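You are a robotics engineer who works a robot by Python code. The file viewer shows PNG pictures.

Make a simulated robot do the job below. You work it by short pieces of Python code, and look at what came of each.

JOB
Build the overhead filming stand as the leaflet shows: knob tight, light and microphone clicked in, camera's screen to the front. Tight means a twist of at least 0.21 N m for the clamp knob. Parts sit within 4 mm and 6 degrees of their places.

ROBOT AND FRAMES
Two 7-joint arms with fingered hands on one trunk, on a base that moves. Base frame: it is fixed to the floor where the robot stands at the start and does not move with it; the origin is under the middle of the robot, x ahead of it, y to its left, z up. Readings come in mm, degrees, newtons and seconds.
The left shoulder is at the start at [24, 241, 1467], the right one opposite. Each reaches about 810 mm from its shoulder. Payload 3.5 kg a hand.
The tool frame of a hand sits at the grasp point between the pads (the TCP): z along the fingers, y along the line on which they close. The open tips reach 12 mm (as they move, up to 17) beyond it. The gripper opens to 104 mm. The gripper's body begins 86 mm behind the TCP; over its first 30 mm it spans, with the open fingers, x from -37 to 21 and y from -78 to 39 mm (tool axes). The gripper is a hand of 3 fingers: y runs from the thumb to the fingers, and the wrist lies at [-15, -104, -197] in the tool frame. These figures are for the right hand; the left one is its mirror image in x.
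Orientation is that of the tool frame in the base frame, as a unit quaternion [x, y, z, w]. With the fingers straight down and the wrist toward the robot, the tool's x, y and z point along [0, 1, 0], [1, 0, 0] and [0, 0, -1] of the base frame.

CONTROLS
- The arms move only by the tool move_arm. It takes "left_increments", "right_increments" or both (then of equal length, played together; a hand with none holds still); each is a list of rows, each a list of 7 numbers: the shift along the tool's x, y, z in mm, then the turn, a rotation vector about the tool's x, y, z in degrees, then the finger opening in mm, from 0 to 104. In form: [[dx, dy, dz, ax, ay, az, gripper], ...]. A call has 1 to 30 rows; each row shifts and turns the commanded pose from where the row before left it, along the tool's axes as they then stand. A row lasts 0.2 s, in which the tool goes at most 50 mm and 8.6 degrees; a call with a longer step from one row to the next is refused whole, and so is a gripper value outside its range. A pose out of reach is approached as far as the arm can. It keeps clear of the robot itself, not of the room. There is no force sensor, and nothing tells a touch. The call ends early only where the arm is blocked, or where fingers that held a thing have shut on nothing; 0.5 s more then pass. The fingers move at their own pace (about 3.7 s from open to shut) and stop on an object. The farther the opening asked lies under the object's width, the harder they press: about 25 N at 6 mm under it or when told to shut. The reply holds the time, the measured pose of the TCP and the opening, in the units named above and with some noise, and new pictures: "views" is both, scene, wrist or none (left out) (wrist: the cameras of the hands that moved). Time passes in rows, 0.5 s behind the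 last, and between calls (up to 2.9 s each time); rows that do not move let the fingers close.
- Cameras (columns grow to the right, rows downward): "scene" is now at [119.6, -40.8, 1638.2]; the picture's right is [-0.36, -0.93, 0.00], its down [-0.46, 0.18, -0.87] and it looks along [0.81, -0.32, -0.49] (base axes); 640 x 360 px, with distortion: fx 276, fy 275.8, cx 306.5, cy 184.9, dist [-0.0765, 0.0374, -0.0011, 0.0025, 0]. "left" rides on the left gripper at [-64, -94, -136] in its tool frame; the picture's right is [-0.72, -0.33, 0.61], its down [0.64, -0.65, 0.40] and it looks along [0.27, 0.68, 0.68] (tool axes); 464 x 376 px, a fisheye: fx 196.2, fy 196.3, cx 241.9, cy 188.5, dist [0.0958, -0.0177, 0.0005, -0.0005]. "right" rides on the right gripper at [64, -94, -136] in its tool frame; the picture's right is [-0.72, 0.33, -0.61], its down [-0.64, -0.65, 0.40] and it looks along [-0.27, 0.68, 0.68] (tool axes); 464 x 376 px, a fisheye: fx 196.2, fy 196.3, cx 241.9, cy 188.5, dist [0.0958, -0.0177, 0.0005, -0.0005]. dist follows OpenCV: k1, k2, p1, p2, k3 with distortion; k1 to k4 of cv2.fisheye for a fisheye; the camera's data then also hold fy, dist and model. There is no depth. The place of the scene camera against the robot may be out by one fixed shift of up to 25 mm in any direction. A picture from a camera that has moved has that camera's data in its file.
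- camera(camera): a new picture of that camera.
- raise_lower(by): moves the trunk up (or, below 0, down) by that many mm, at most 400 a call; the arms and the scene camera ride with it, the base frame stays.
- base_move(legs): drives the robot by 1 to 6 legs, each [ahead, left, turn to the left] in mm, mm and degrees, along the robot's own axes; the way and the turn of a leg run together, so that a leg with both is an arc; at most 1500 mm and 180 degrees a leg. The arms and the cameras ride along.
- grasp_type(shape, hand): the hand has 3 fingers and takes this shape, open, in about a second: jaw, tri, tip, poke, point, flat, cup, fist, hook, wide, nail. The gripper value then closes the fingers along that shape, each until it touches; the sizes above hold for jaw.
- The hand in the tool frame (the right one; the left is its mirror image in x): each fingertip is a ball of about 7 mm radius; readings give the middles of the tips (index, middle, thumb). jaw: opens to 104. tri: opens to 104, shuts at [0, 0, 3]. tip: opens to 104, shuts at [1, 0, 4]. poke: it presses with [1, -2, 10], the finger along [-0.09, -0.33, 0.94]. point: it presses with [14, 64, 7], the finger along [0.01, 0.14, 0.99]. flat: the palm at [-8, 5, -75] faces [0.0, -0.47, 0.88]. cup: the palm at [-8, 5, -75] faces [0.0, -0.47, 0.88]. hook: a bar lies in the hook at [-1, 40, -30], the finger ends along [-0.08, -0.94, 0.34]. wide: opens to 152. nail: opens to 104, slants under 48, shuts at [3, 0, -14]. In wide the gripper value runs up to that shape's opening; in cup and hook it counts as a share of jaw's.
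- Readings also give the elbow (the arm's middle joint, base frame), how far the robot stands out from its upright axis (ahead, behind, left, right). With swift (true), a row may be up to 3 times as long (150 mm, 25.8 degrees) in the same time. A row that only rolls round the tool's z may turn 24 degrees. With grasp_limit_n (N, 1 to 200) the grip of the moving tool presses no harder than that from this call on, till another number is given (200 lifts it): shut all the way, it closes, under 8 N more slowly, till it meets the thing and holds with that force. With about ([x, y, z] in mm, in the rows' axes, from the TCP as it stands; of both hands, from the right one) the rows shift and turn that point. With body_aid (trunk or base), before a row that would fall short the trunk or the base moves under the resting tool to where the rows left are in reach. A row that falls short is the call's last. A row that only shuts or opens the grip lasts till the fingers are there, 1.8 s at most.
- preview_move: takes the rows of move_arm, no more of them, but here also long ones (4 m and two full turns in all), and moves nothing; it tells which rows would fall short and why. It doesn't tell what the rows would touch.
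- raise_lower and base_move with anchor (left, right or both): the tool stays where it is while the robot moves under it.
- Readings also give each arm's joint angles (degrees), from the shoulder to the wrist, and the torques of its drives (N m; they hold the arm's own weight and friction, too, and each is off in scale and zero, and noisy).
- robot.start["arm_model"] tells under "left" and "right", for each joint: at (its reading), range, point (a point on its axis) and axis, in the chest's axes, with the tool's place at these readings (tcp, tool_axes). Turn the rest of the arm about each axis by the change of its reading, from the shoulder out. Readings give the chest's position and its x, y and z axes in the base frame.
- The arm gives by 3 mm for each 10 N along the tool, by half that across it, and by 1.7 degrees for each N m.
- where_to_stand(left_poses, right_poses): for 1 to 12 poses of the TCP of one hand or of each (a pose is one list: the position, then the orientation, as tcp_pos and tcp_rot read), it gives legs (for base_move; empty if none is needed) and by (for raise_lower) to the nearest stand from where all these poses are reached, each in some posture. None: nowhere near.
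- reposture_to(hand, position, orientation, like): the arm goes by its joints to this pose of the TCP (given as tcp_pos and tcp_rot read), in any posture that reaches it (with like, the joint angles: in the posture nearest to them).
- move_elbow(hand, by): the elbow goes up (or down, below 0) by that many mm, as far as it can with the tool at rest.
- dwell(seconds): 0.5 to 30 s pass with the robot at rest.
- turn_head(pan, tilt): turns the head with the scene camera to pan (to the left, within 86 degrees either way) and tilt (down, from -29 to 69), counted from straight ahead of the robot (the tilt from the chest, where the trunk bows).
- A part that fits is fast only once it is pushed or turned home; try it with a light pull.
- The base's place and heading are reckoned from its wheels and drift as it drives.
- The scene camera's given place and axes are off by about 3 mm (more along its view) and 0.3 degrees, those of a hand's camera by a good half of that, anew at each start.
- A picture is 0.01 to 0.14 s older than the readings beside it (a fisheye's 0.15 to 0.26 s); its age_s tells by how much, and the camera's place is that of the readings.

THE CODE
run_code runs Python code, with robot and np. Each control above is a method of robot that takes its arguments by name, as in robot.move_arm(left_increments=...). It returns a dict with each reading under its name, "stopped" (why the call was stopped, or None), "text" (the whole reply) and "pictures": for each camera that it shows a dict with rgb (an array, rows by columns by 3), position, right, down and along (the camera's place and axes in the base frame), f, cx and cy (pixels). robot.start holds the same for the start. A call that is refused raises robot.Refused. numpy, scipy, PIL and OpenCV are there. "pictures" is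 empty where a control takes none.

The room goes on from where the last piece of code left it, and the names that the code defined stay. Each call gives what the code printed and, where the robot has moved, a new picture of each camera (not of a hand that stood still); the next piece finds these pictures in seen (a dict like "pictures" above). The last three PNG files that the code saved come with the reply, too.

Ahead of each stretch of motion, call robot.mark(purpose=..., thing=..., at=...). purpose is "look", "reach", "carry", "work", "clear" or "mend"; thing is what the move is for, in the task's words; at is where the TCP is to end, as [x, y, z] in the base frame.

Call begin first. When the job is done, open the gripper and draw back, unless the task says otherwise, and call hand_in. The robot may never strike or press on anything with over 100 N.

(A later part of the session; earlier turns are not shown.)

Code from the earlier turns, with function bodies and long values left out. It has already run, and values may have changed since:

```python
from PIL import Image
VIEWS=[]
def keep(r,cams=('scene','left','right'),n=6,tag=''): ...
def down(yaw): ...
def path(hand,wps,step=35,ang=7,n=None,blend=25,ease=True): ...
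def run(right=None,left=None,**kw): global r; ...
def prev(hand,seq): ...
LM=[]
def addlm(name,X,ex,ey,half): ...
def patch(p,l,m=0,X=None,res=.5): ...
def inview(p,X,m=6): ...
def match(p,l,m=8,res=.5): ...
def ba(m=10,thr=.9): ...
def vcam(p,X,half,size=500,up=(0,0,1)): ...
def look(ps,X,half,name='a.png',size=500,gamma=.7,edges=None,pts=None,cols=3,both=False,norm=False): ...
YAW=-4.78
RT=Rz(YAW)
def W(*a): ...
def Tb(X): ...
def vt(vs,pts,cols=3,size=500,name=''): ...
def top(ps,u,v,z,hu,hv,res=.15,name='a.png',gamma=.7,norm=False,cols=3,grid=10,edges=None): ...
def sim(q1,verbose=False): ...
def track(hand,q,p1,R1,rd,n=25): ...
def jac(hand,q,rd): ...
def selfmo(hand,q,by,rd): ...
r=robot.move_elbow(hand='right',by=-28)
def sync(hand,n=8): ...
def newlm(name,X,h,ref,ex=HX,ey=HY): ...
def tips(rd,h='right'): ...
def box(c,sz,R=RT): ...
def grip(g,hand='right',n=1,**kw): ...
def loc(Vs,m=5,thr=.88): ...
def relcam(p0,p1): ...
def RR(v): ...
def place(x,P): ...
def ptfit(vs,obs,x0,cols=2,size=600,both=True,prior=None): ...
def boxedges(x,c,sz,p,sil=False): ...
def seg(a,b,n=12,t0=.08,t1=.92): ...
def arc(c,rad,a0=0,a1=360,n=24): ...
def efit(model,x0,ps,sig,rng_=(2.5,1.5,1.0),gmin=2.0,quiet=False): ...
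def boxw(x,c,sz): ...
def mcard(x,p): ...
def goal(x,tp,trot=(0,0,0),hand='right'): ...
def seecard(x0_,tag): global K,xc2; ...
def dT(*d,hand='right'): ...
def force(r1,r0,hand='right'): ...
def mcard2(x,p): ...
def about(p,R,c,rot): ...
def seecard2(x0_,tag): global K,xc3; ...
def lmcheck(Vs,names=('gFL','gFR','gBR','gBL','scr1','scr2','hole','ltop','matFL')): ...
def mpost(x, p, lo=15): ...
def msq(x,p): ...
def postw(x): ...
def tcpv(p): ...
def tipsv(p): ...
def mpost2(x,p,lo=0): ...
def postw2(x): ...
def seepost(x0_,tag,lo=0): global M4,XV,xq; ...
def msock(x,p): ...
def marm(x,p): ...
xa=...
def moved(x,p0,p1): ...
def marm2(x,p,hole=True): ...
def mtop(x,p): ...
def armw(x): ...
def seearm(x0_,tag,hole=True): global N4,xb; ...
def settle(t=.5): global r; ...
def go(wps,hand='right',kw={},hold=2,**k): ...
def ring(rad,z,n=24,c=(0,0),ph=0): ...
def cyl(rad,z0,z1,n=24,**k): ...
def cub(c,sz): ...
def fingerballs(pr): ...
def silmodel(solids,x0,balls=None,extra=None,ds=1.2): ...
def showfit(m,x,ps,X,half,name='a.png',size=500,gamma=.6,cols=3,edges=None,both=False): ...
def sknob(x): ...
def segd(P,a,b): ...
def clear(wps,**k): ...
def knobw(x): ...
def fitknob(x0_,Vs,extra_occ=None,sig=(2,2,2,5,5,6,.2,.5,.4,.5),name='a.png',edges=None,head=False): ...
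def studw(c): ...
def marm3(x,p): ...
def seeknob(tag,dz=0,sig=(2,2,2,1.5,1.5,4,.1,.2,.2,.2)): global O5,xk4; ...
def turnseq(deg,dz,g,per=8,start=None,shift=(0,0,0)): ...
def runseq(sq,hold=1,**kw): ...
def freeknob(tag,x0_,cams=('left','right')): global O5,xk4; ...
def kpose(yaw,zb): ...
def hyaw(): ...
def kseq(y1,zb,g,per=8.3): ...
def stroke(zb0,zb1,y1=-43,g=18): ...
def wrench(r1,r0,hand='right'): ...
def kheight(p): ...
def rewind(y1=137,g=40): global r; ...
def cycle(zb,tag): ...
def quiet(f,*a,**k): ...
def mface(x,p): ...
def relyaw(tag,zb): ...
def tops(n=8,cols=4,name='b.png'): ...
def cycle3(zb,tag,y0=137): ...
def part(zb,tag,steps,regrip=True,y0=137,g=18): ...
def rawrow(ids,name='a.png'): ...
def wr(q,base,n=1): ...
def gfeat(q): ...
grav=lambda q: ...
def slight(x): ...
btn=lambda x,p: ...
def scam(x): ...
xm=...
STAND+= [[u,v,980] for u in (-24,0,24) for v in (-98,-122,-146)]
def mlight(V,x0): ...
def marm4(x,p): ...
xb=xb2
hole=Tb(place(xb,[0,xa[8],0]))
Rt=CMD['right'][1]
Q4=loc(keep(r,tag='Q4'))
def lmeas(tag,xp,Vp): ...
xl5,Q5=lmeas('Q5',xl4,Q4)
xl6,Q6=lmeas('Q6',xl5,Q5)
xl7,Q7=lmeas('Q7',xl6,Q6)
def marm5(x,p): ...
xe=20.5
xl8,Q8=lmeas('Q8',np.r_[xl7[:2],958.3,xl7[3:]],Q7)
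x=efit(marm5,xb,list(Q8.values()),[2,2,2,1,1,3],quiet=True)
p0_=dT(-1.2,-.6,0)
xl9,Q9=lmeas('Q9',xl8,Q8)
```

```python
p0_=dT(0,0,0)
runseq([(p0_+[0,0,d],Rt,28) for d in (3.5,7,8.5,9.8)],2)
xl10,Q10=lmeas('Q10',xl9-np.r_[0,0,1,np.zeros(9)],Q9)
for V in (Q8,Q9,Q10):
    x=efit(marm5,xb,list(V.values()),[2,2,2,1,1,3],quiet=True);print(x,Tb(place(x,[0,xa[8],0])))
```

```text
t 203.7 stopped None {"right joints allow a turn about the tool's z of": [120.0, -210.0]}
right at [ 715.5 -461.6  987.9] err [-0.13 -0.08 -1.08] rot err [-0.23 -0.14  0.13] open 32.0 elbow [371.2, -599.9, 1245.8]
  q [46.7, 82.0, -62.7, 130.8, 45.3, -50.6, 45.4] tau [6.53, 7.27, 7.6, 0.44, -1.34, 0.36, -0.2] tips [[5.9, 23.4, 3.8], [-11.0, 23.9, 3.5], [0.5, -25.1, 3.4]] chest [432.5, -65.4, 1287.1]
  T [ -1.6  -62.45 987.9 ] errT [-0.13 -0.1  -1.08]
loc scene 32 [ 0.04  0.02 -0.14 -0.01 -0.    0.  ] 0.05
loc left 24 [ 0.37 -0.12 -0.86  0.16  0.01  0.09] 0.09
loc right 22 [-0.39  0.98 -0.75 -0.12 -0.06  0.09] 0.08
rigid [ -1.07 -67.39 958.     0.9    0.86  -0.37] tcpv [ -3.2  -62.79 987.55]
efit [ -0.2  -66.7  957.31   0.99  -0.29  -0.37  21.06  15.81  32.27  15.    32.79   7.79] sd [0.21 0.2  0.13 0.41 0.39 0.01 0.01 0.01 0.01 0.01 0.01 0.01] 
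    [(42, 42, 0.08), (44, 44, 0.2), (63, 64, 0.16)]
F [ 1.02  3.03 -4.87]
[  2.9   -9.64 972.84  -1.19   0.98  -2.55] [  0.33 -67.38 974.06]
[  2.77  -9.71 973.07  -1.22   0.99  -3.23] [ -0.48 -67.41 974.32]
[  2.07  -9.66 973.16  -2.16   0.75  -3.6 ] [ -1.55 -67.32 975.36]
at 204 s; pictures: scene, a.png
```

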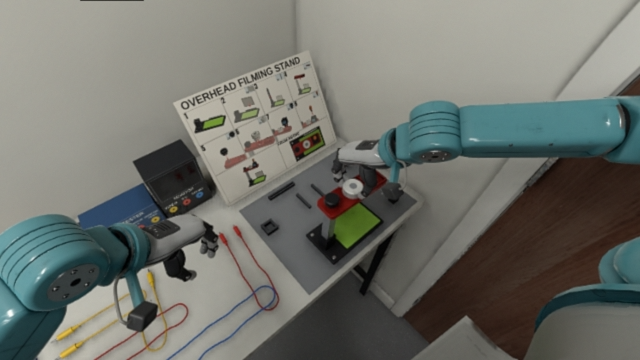

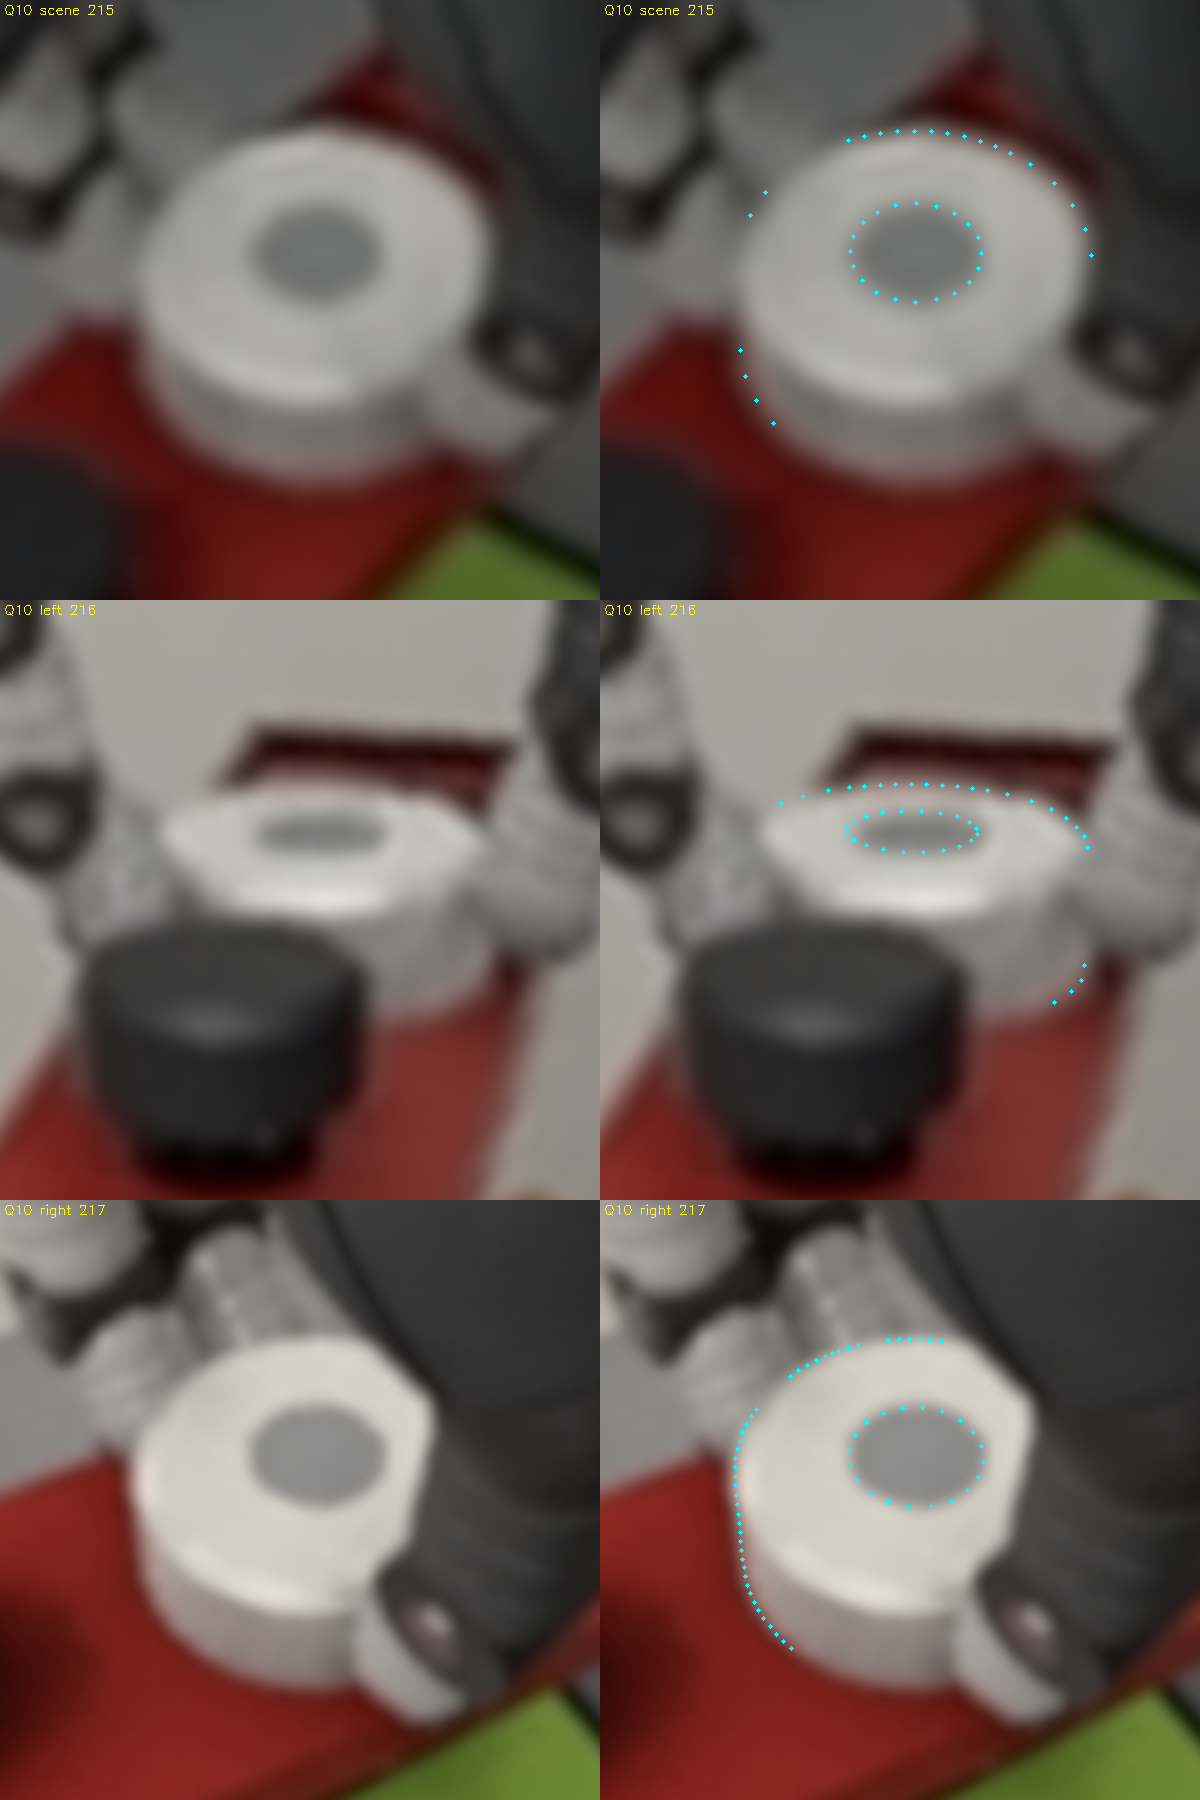

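```python
vw=[VIEWS[i] for i in (24,30,42,189,190,193,69,187,188)]
look(vw,W(xm[0],xm[1],835),42,'a.png',size=550,gamma=.5);
look(vw,W(xm[0],xm[1],835),42,'b.png',size=550,gamma=.5,edges=boxw(xm,[0,0,(xm[8]+xm[9])/2],[xm[6],xm[7],xm[9]-xm[8]]));
p=VIEWS[193];Image.fromarray(np.clip(p['rgb'][0:150,190:410],0,255).astype(np.uint8)).resize((1760,1200),Image.LANCZOS).save('c.png')
```

```text
at 204 s; pictures: a.png, b.png, c.png
```

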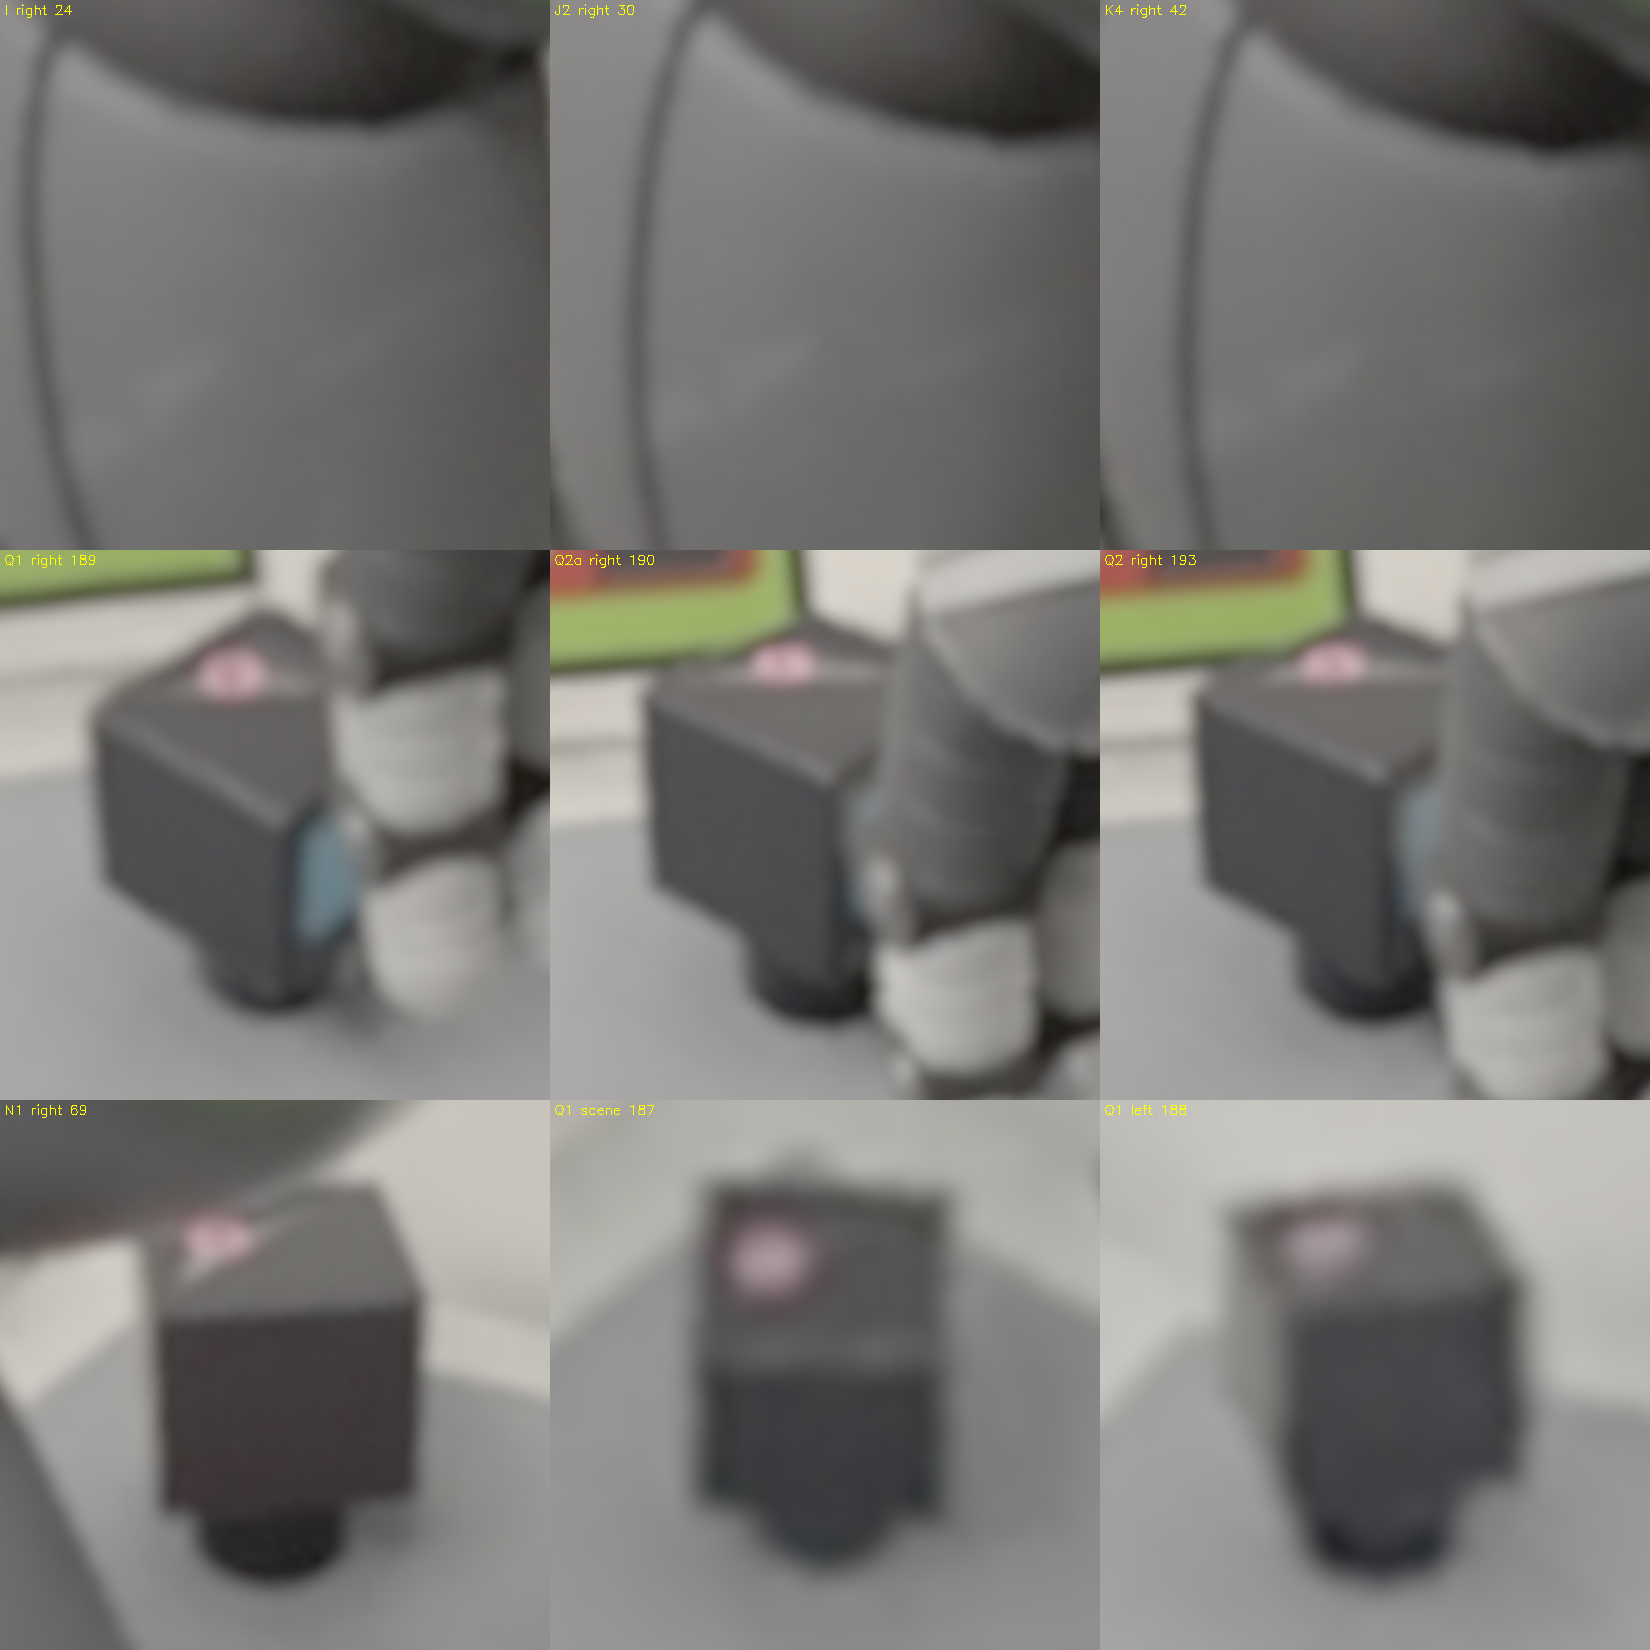

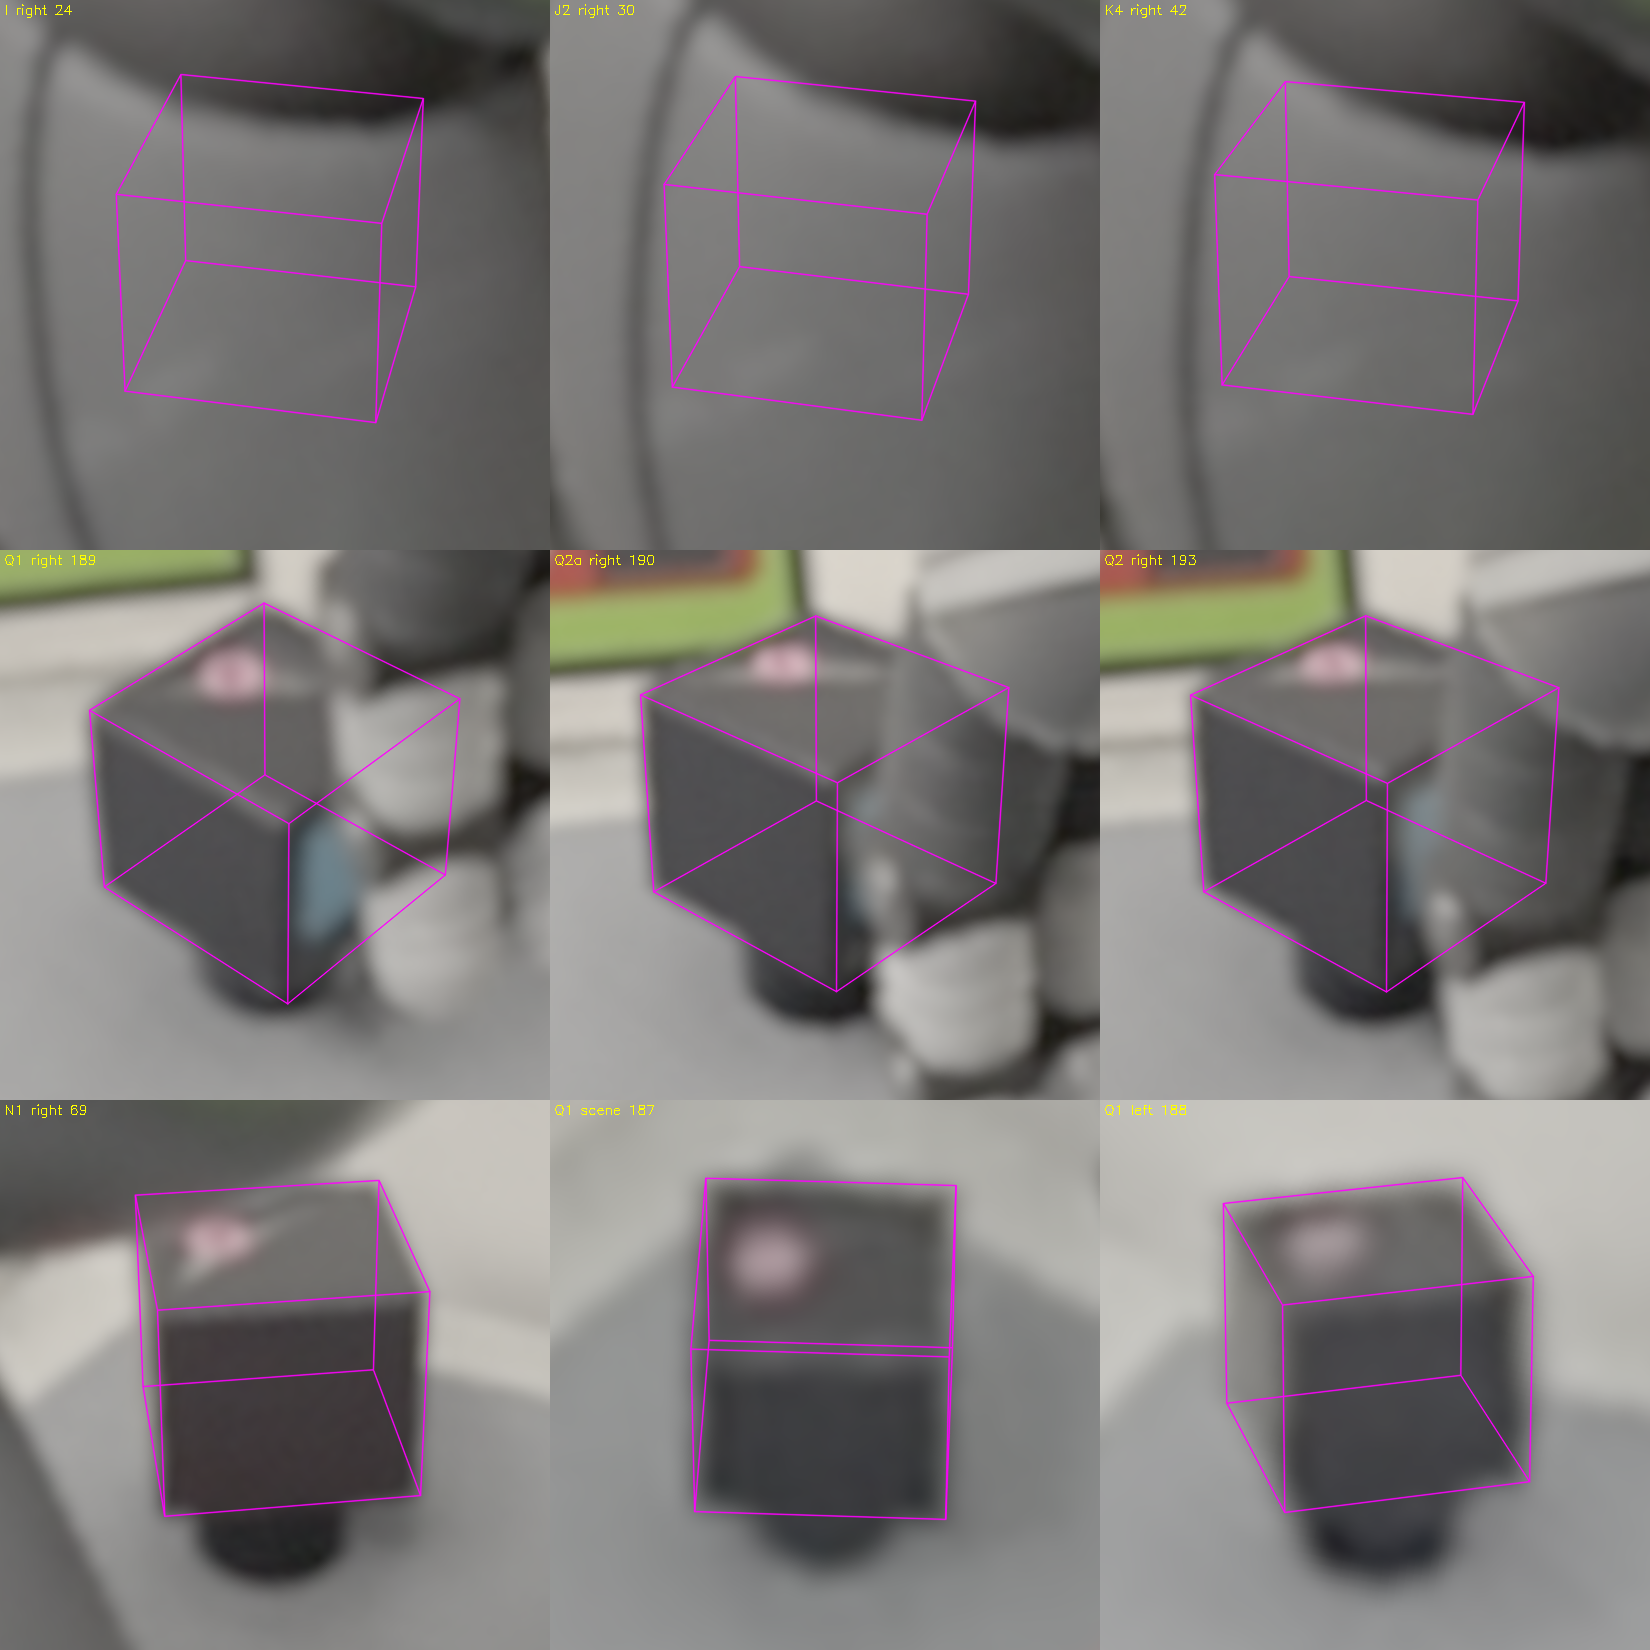

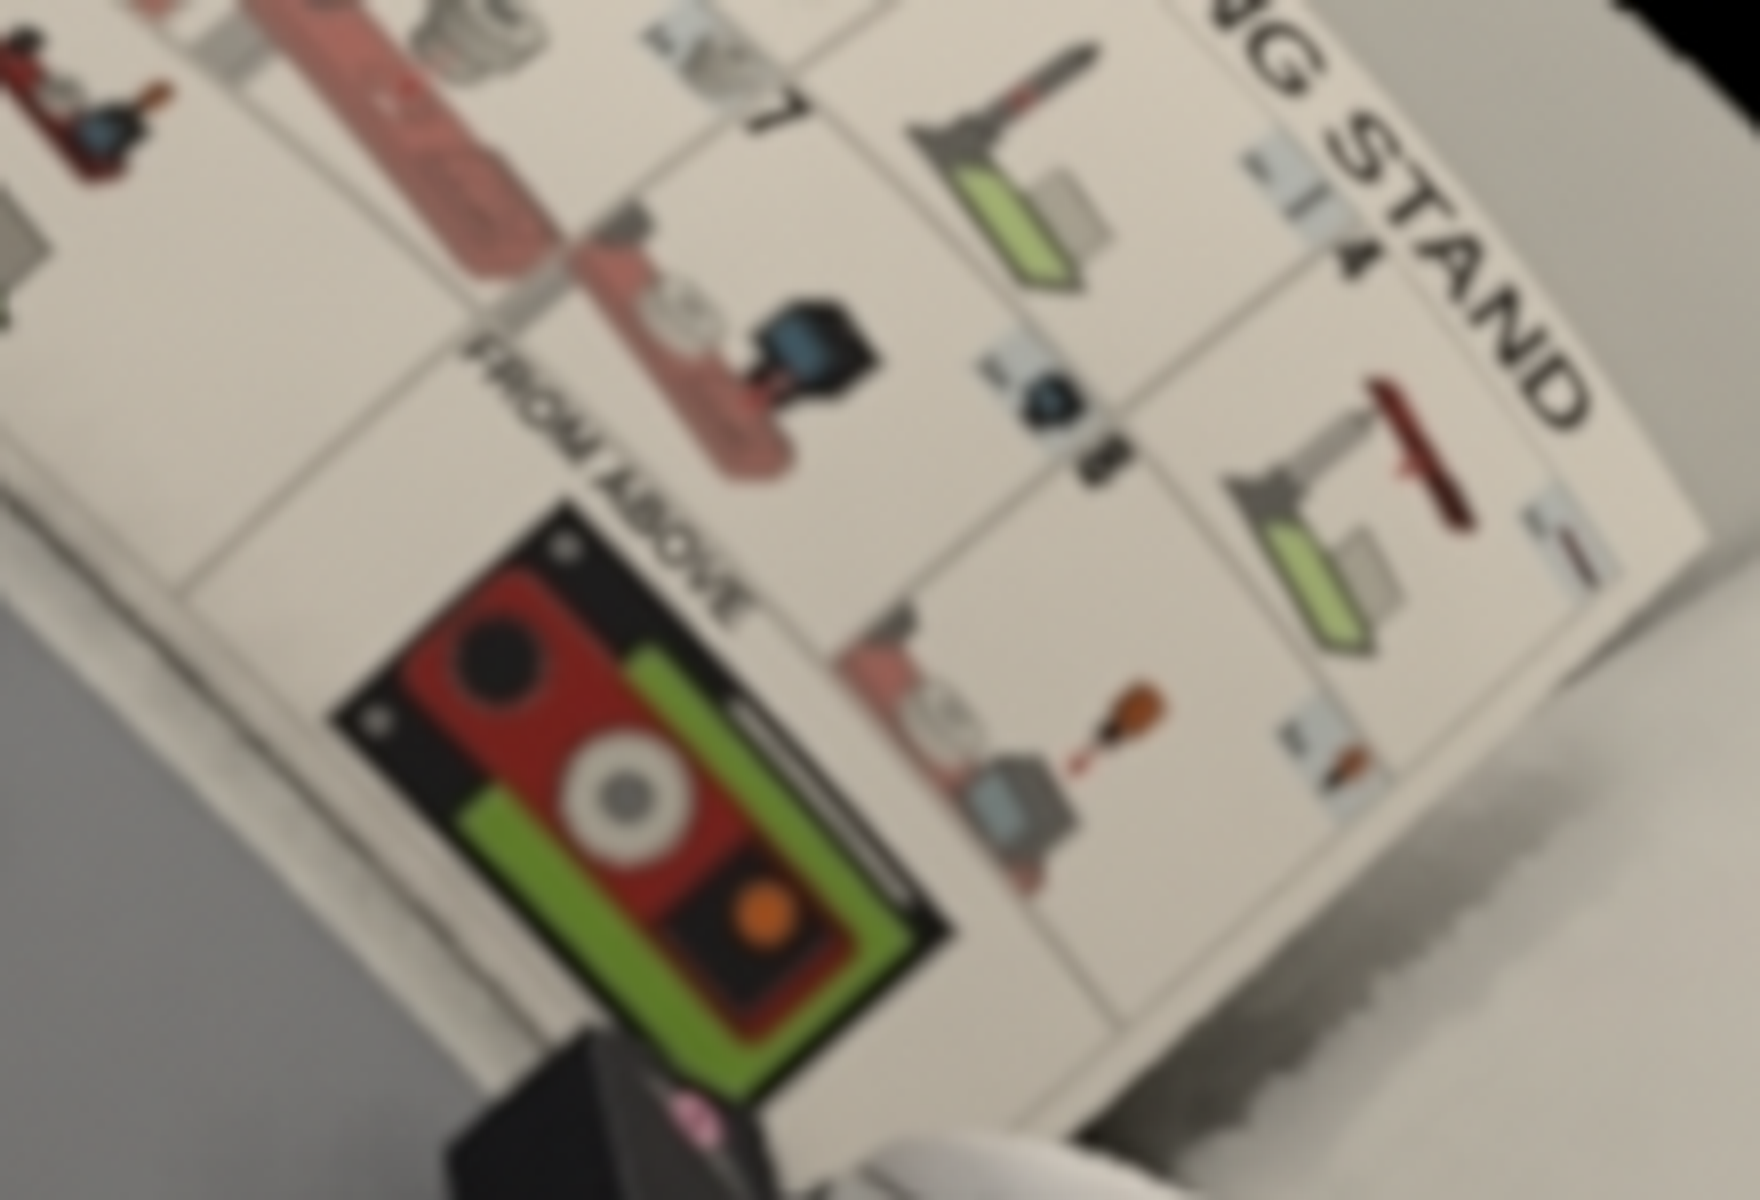

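```python
print(sorted([(l['name'],Tb(l['X']).round().tolist()) for l in LM if Tb(l['X'])[0]>200],key=lambda a:a[1][1])[:12])
def mcam(views,x0):
    ms={p['id']:silmodel(scam,x0,balls=(fingerballs(p) if p['cam']=='right' else None)) for p in views}
    return lambda x,p: ms[p['id']](x,p)
vw=[VIEWS[i] for i in (189,190,193,69,187,188,2)]
mc=mcam(vw,xm);xm1=efit(mc,xm,vw,[2,2,.1,.01,.01,3,1,1,1,1,1])
STAND+= [[.3+21*np.cos(a),-66.5+21*np.sin(a),990] for a in np.linspace(0,6.28,10)]
def lean(psi,t): return down(YAW+psi)@RR([0,-t,0])
for t in (12,18,24):
    Rg=lean(xm1[5],t);print('tilt',t,'wrist',Tb(W(xm[0],xm[1],845)+Rg@[-15,-104,-197]))
    pg=W(xm[0],xm[1],843)-Rg@np.array([-1.8,1.5,3.3])
    clear([(dT(0,0,30),None,50),(W(130,-200,1000),lean(30,t),60),(pg+[0,0,60],Rg,60),(pg,Rg,60)],step=45)
```

```text
[('leaf17', [332.0, -236.0, 929.0]), ('leaf9', [381.0, -233.0, 1014.0]), ('leaf18', [314.0, -232.0, 898.0]), ('leaf10', [362.0, -229.0, 980.0]), ('leaf20', [290.0, -229.0, 858.0]), ('leaf21', [274.0, -228.0, 828.0]), ('leaf3', [403.0, -210.0, 1052.0]), ('leaf16', [348.0, -176.0, 957.0]), ('leaf22', [273.0, -158.0, 828.0]), ('leaf19', [290.0, -146.0, 857.0]), ('leaf15', [330.0, -135.0, 927.0]), ('leaf8', [363.0, -128.0, 981.0])]
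efit [ 172.89 -229.35  802.52   -0.     -0.     36.74   37.76   37.55   21.58   55.81    9.71] sd [0.09 0.08 0.09 0.01 0.01 0.24 0.13 0.18 0.17 0.13 0.14] 
    [(69, 72, 0.15), (80, 105, 0.2), (80, 114, 0.32), (90, 117, 0.18), (56, 56, 0.12), (55, 57, 0.17), (55, 65, 0.15)]
tilt 12 wrist [  73.73 -270.89 1040.81]
0 [  -1.  -63. 1010.] [ 49.  83. -61. 132.  50. -53.  44.] e0.0 stand [193. 183.  70. 167.   8.  13.] left 245 wall 72
2 [  52. -118. 1011.] [ 54.  78. -60. 114.  65. -48.  13.] e0.0 stand [189. 179.  80. 148.  56.  21.] left 289 wall 75
4 [ 111. -180. 1003.] [ 58.  69. -59.  90.  82. -49. -23.] e0.0 stand [188. 178.  97. 135. 108.  63.] left 347 wall 85
6 [ 152. -216.  948.] [ 58.  56. -57.  63.  92. -49. -53.] e0.0 stand [156. 147.  98.  90. 150. 108.] left 383 wall 43
8 [ 170. -229.  867.] [ 59.  39. -52.  29. 100. -50. -83.] e0.0 stand [ 99. 105.  92.  49. 153. 126.] left 368 wall 25
9 [ 170. -229.  846.] [ 62.  31. -49.  12. 103. -51. -96.] e1.2 stand [ 82.  92.  87.  46. 153. 122.] left 329 wall 26
tilt 18 wrist [  61.58 -254.6  1036.99]
0 [  -1.  -63. 1010.] [ 49.  83. -61. 132.  50. -53.  44.] e0.0 stand [193. 183.  70. 167.   8.  13.] left 245 wall 72
2 [  52. -118. 1011.] [ 53.  78. -60. 116.  61. -49.  16.] e0.0 stand [187. 177.  78. 145.  56.  20.] left 285 wall 75
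4 [ 111. -180. 1003.] [ 58.  70. -60.  95.  74. -46. -18.] e0.0 stand [181. 171.  92. 125. 108.  63.] left 338 wall 83
6 [ 152. -216.  948.] [ 57.  59. -60.  71.  86. -42. -48.] e0.0 stand [144. 134.  89.  75. 148. 104.] left 372 wall 60
8 [ 170. -228.  867.] [ 54.  45. -55.  44.  97. -41. -76.] e0.0 stand [ 91.  87.  77.  36. 151. 121.] left 389 wall 41
9 [ 170. -228.  846.] [ 53.  41. -53.  37.  99. -41. -82.] e0.0 stand [ 75.  75.  72.  37. 149. 118.] left 376 wall 41
tilt 24 wrist [  49.73 -238.72 1031.07]
0 [  -1.  -63. 1009.] [ 49.  83. -61. 132.  50. -53.  44.] e0.0 stand [193. 183.  70. 167.   7.  13.] left 244 wall 72
2 [  43. -109. 1013.] [ 53.  79. -60. 120.  56. -50.  22.] e0.0 stand [187. 177.  75. 147.  50.  21.] left 275 wall 74
4 [  93. -161. 1005.] [ 56.  74. -61. 105.  62. -46.  -2.] e0.0 stand [176. 166.  83. 119.  91.  40.] left 312 wall 79
6 [ 138. -206.  980.] [ 58.  66. -63.  87.  71. -40. -29.] e0.0 stand [155. 145.  87.  89. 135.  90.] left 351 wall 90
8 [ 167. -226.  906.] [ 54.  54. -61.  63.  88. -34. -59.] e0.0 stand [105.  95.  74.  38. 153. 124.] left 379 wall 60
10 [ 170. -228.  845.] [ 50.  45. -57.  48.  96. -32. -76.] e0.0 stand [ 64.  56.  55.  34. 146. 114.] left 382 wall 58
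at 204 s; pictures: none, as the robot has not moved
```

```python
xm=xm1
p0_=dT(.8,0,-1)
robot.mark(purpose='clear',thing='light',at=(p0_+[0,0,25]).round(1).tolist())
run(right=[(p0_,Rt,50),(p0_,Rt,50)])
Rg=lean(37,19);pg=W(xm[0],xm[1],845)-Rg@np.array([-1.5,1.3,3.3])
robot.mark(purpose='reach',thing='camera',at=pg.round(1).tolist())
wps=[(dT(0,0,30),None,54),(W(135,-203,1000),lean(28,15),60),(pg+[0,0,60],Rg,60),(pg+[0,0,8],Rg,56)]
sq=path('right',wps,step=42,blend=18)+[(pg,Rg,56)]
print(np.array([Tb(p) for p,R,g in sq]).round())
runseq(sq,2)
R1=loc(keep(r,tag='R1'))
t_,R_t=tcpv(R1['right']);print('centre in tool',R_t.T@(W(xm[0],xm[1],845)-t_))
mc=mcam([R1['right']],xm);x=efit(mc,xm,[R1['right']],[2,2,.1,.01,.01,3]+[.01]*5);print('centre in tool',R_t.T@(W(x[0],x[1],845)-t_))
look(list(R1.values()),W(xm[0],xm[1],840),55,'a.png',size=600,gamma=.6,edges=boxw(xm,[0,0,(xm[8]+xm[9])/2],[xm[6],xm[7],xm[9]-xm[8]]));
```

```text
t 204.6 stopped None {"right joints allow a turn about the tool's z of": [120.0, -210.0]}
right at [ 715.6 -462.7  987.4] err [-0.83 -1.12 -0.58] rot err [-0.23 -0.14 -0.03] open 42.7 elbow [369.6, -602.5, 1246.4]
  q [46.9, 81.9, -62.6, 130.6, 45.4, -50.8, 45.2] tau [4.68, 5.22, 5.45, 0.95, -0.46, 0.37, -0.23] tips [[6.6, 28.2, 4.2], [-11.1, 29.7, 4.0], [-0.5, -29.6, 3.0]] chest [432.2, -65.4, 1287.2]
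[[  -0.  -63. 1007.]
 [  18.  -82. 1016.]
 [  44. -109. 1012.]
 [  71. -136. 1009.]
 [  97. -164. 1005.]
 [ 123. -191. 1002.]
 [ 142. -208.  981.]
 [ 155. -218.  947.]
 [ 168. -226.  912.]
 [ 170. -228.  875.]
 [ 170. -228.  856.]
 [ 170. -228.  848.]]
t 207.6 stopped None {"right joints allow a turn about the tool's z of": [10.0, -10.0]}
right at [ 872.8 -641.6  847.3] err [-0.25 -0.56 -0.33] rot err [ 0.04 -0.08  0.09] open 55.4 elbow [526.9, -531.2, 1135.6]
  q [51.6, 41.8, -51.1, 40.1, 97.1, -40.0, -81.0] tau [10.0, 5.87, 2.82, 1.66, 0.22, 0.48, -0.09] tips [[5.7, 35.0, 3.9], [-11.0, 35.7, 4.6], [0.1, -34.9, 2.8]] chest [432.1, -65.4, 1287.2]
  T [ 170.15 -228.72  847.3 ] errT [-0.2  -0.58 -0.33]
loc scene 31 [ 0.    0.   -0.14 -0.01 -0.   -0.01] 0.04
loc left 24 [ 0.24 -0.09 -0.84  0.16  0.02  0.08] 0.08
loc right 15 [-0.22  0.43 -0.14 -0.04  0.01  0.02] 0.13
centre in tool [-1.12  2.33  2.65]
efit [ 172.92 -228.6   802.59   -0.     -0.     34.99   37.76   37.55   21.58   55.81    9.71] sd [0.13 0.06 0.09 0.01 0.01 0.45 0.01 0.01 0.01 0.01 0.01] 
    [(102, 117, 0.15)]
centre in tool [-0.57  2.81  2.46]
at 208 s; pictures: scene, right, a.png
```

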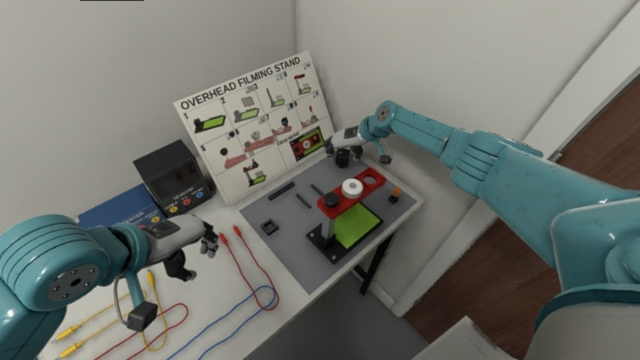

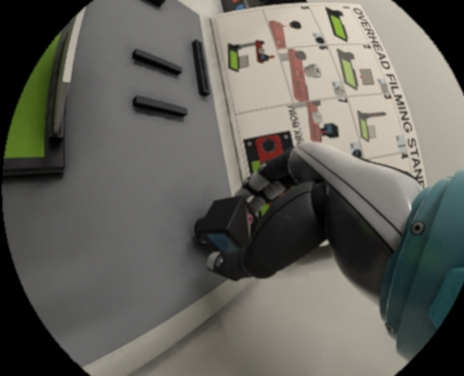

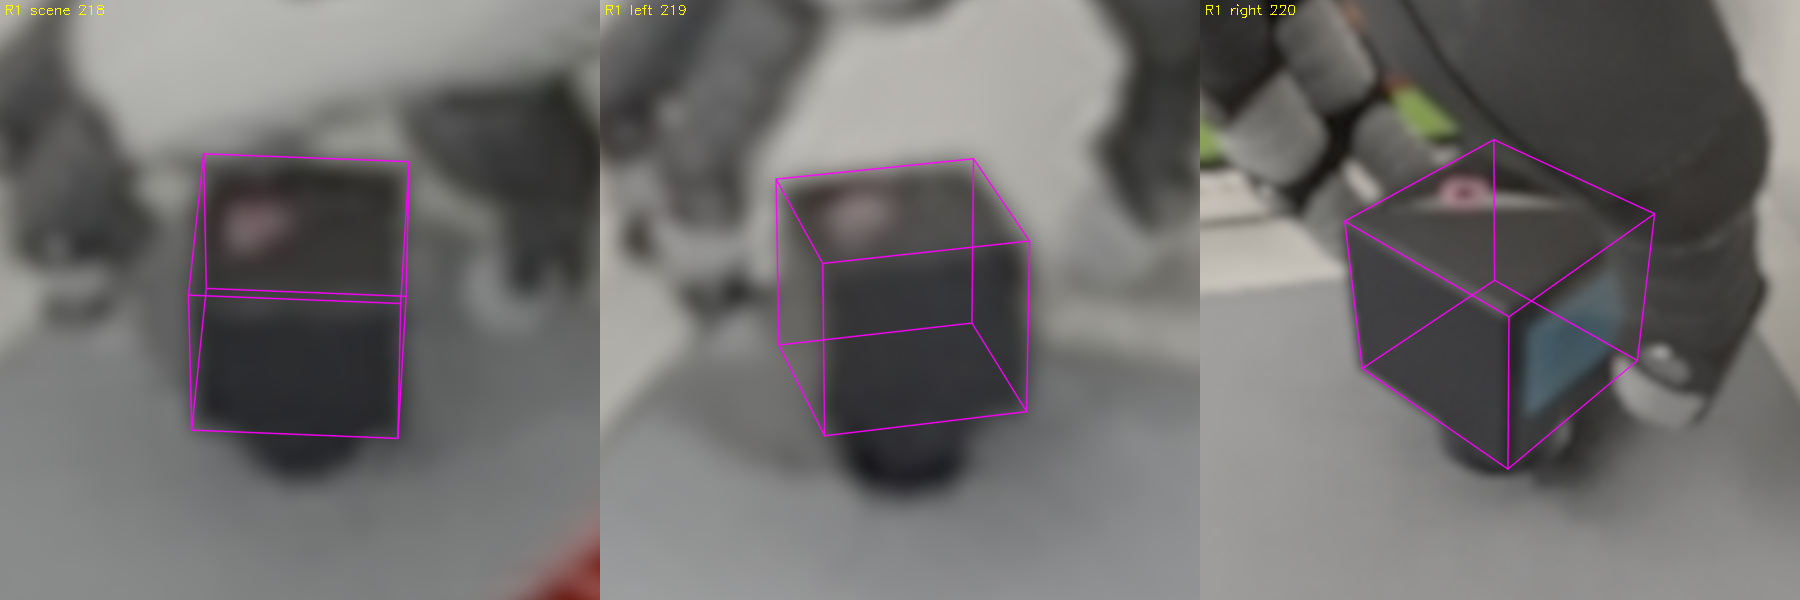

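```python
grip(28,n=2)
R2=loc(keep(r,tag='R2'))
def mcamV(V,x0,ex=[]):
    b=fingerballs(V['right'])+ex;return silmodel(scam,x0,balls=b)
mc=mcamV(R2,xm);xm2=efit(mc,xm,list(R2.values()),[2,2,1,3,3,3]+[.01]*5)
camw=lambda x:boxw(x,[0,0,(x[8]+x[9])/2],[x[6],x[7],x[9]-x[8]])+[place(x,np.vstack([ring(x[10],0),ring(x[10],0)[:1]]))]
look(list(R2.values()),W(xm[0],xm[1],835),45,'a.png',size=600,gamma=.6,edges=camw(xm2));
print([l['name'] for l in LM if np.linalg.norm(Tb(l['X'])-[173,-229,840])<50])
def fence(x,a=19.5,b=22.5,h=4.5): 
    c=xa[10];return boxw(x,[0,c,h],[2*a,2*a,0])+boxw(x,[0,c,h/2],[2*b,2*b,h])
look([VIEWS[i] for i in (18,21,14,45,24,30)],place(xa,[0,xa[10],0]),38,'b.png',size=600,gamma=.7);
look([VIEWS[i] for i in (18,21,14,45,24,30)],place(xa,[0,xa[10],0]),38,'c.png',size=600,gamma=.7,edges=fence(xa)+armw(xa)[-1:]);
```

```text
t 208.9 stopped None {"right joints allow a turn about the tool's z of": [10.0, -10.0]}
right at [ 872.8 -641.9  847.2] err [-0.25 -0.86 -0.43] rot err [ 0.04 -0.08  0.09] open 33.3 elbow [526.9, -531.2, 1135.6]
  q [51.6, 41.8, -51.1, 40.2, 97.1, -40.0, -80.9] tau [10.79, 4.89, 3.61, 1.46, 0.37, 0.39, -0.18] tips [[7.5, 24.0, 3.9], [-10.1, 25.3, 4.3], [0.2, -25.1, 2.9]] chest [432.2, -65.5, 1287.1]
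loc scene 32 [-0.   -0.01 -0.16 -0.01 -0.   -0.01] 0.04
loc left 24 [ 0.24 -0.08 -0.92  0.16  0.03  0.07] 0.08
loc right 15 [-0.14  0.15 -0.05 -0.03  0.01 -0.01] 0.13
efit [ 171.41 -228.54  803.47    0.94   -0.84   36.01   37.76   37.55   21.58   55.81    9.71] sd [0.19 0.15 0.14 0.26 0.27 0.43 0.01 0.01 0.01 0.01 0.01] 
    [(51, 53, 0.22), (45, 48, 0.21), (95, 106, 0.16)]
[]
at 209 s; pictures: scene, right, a.png, b.png, c.png
```

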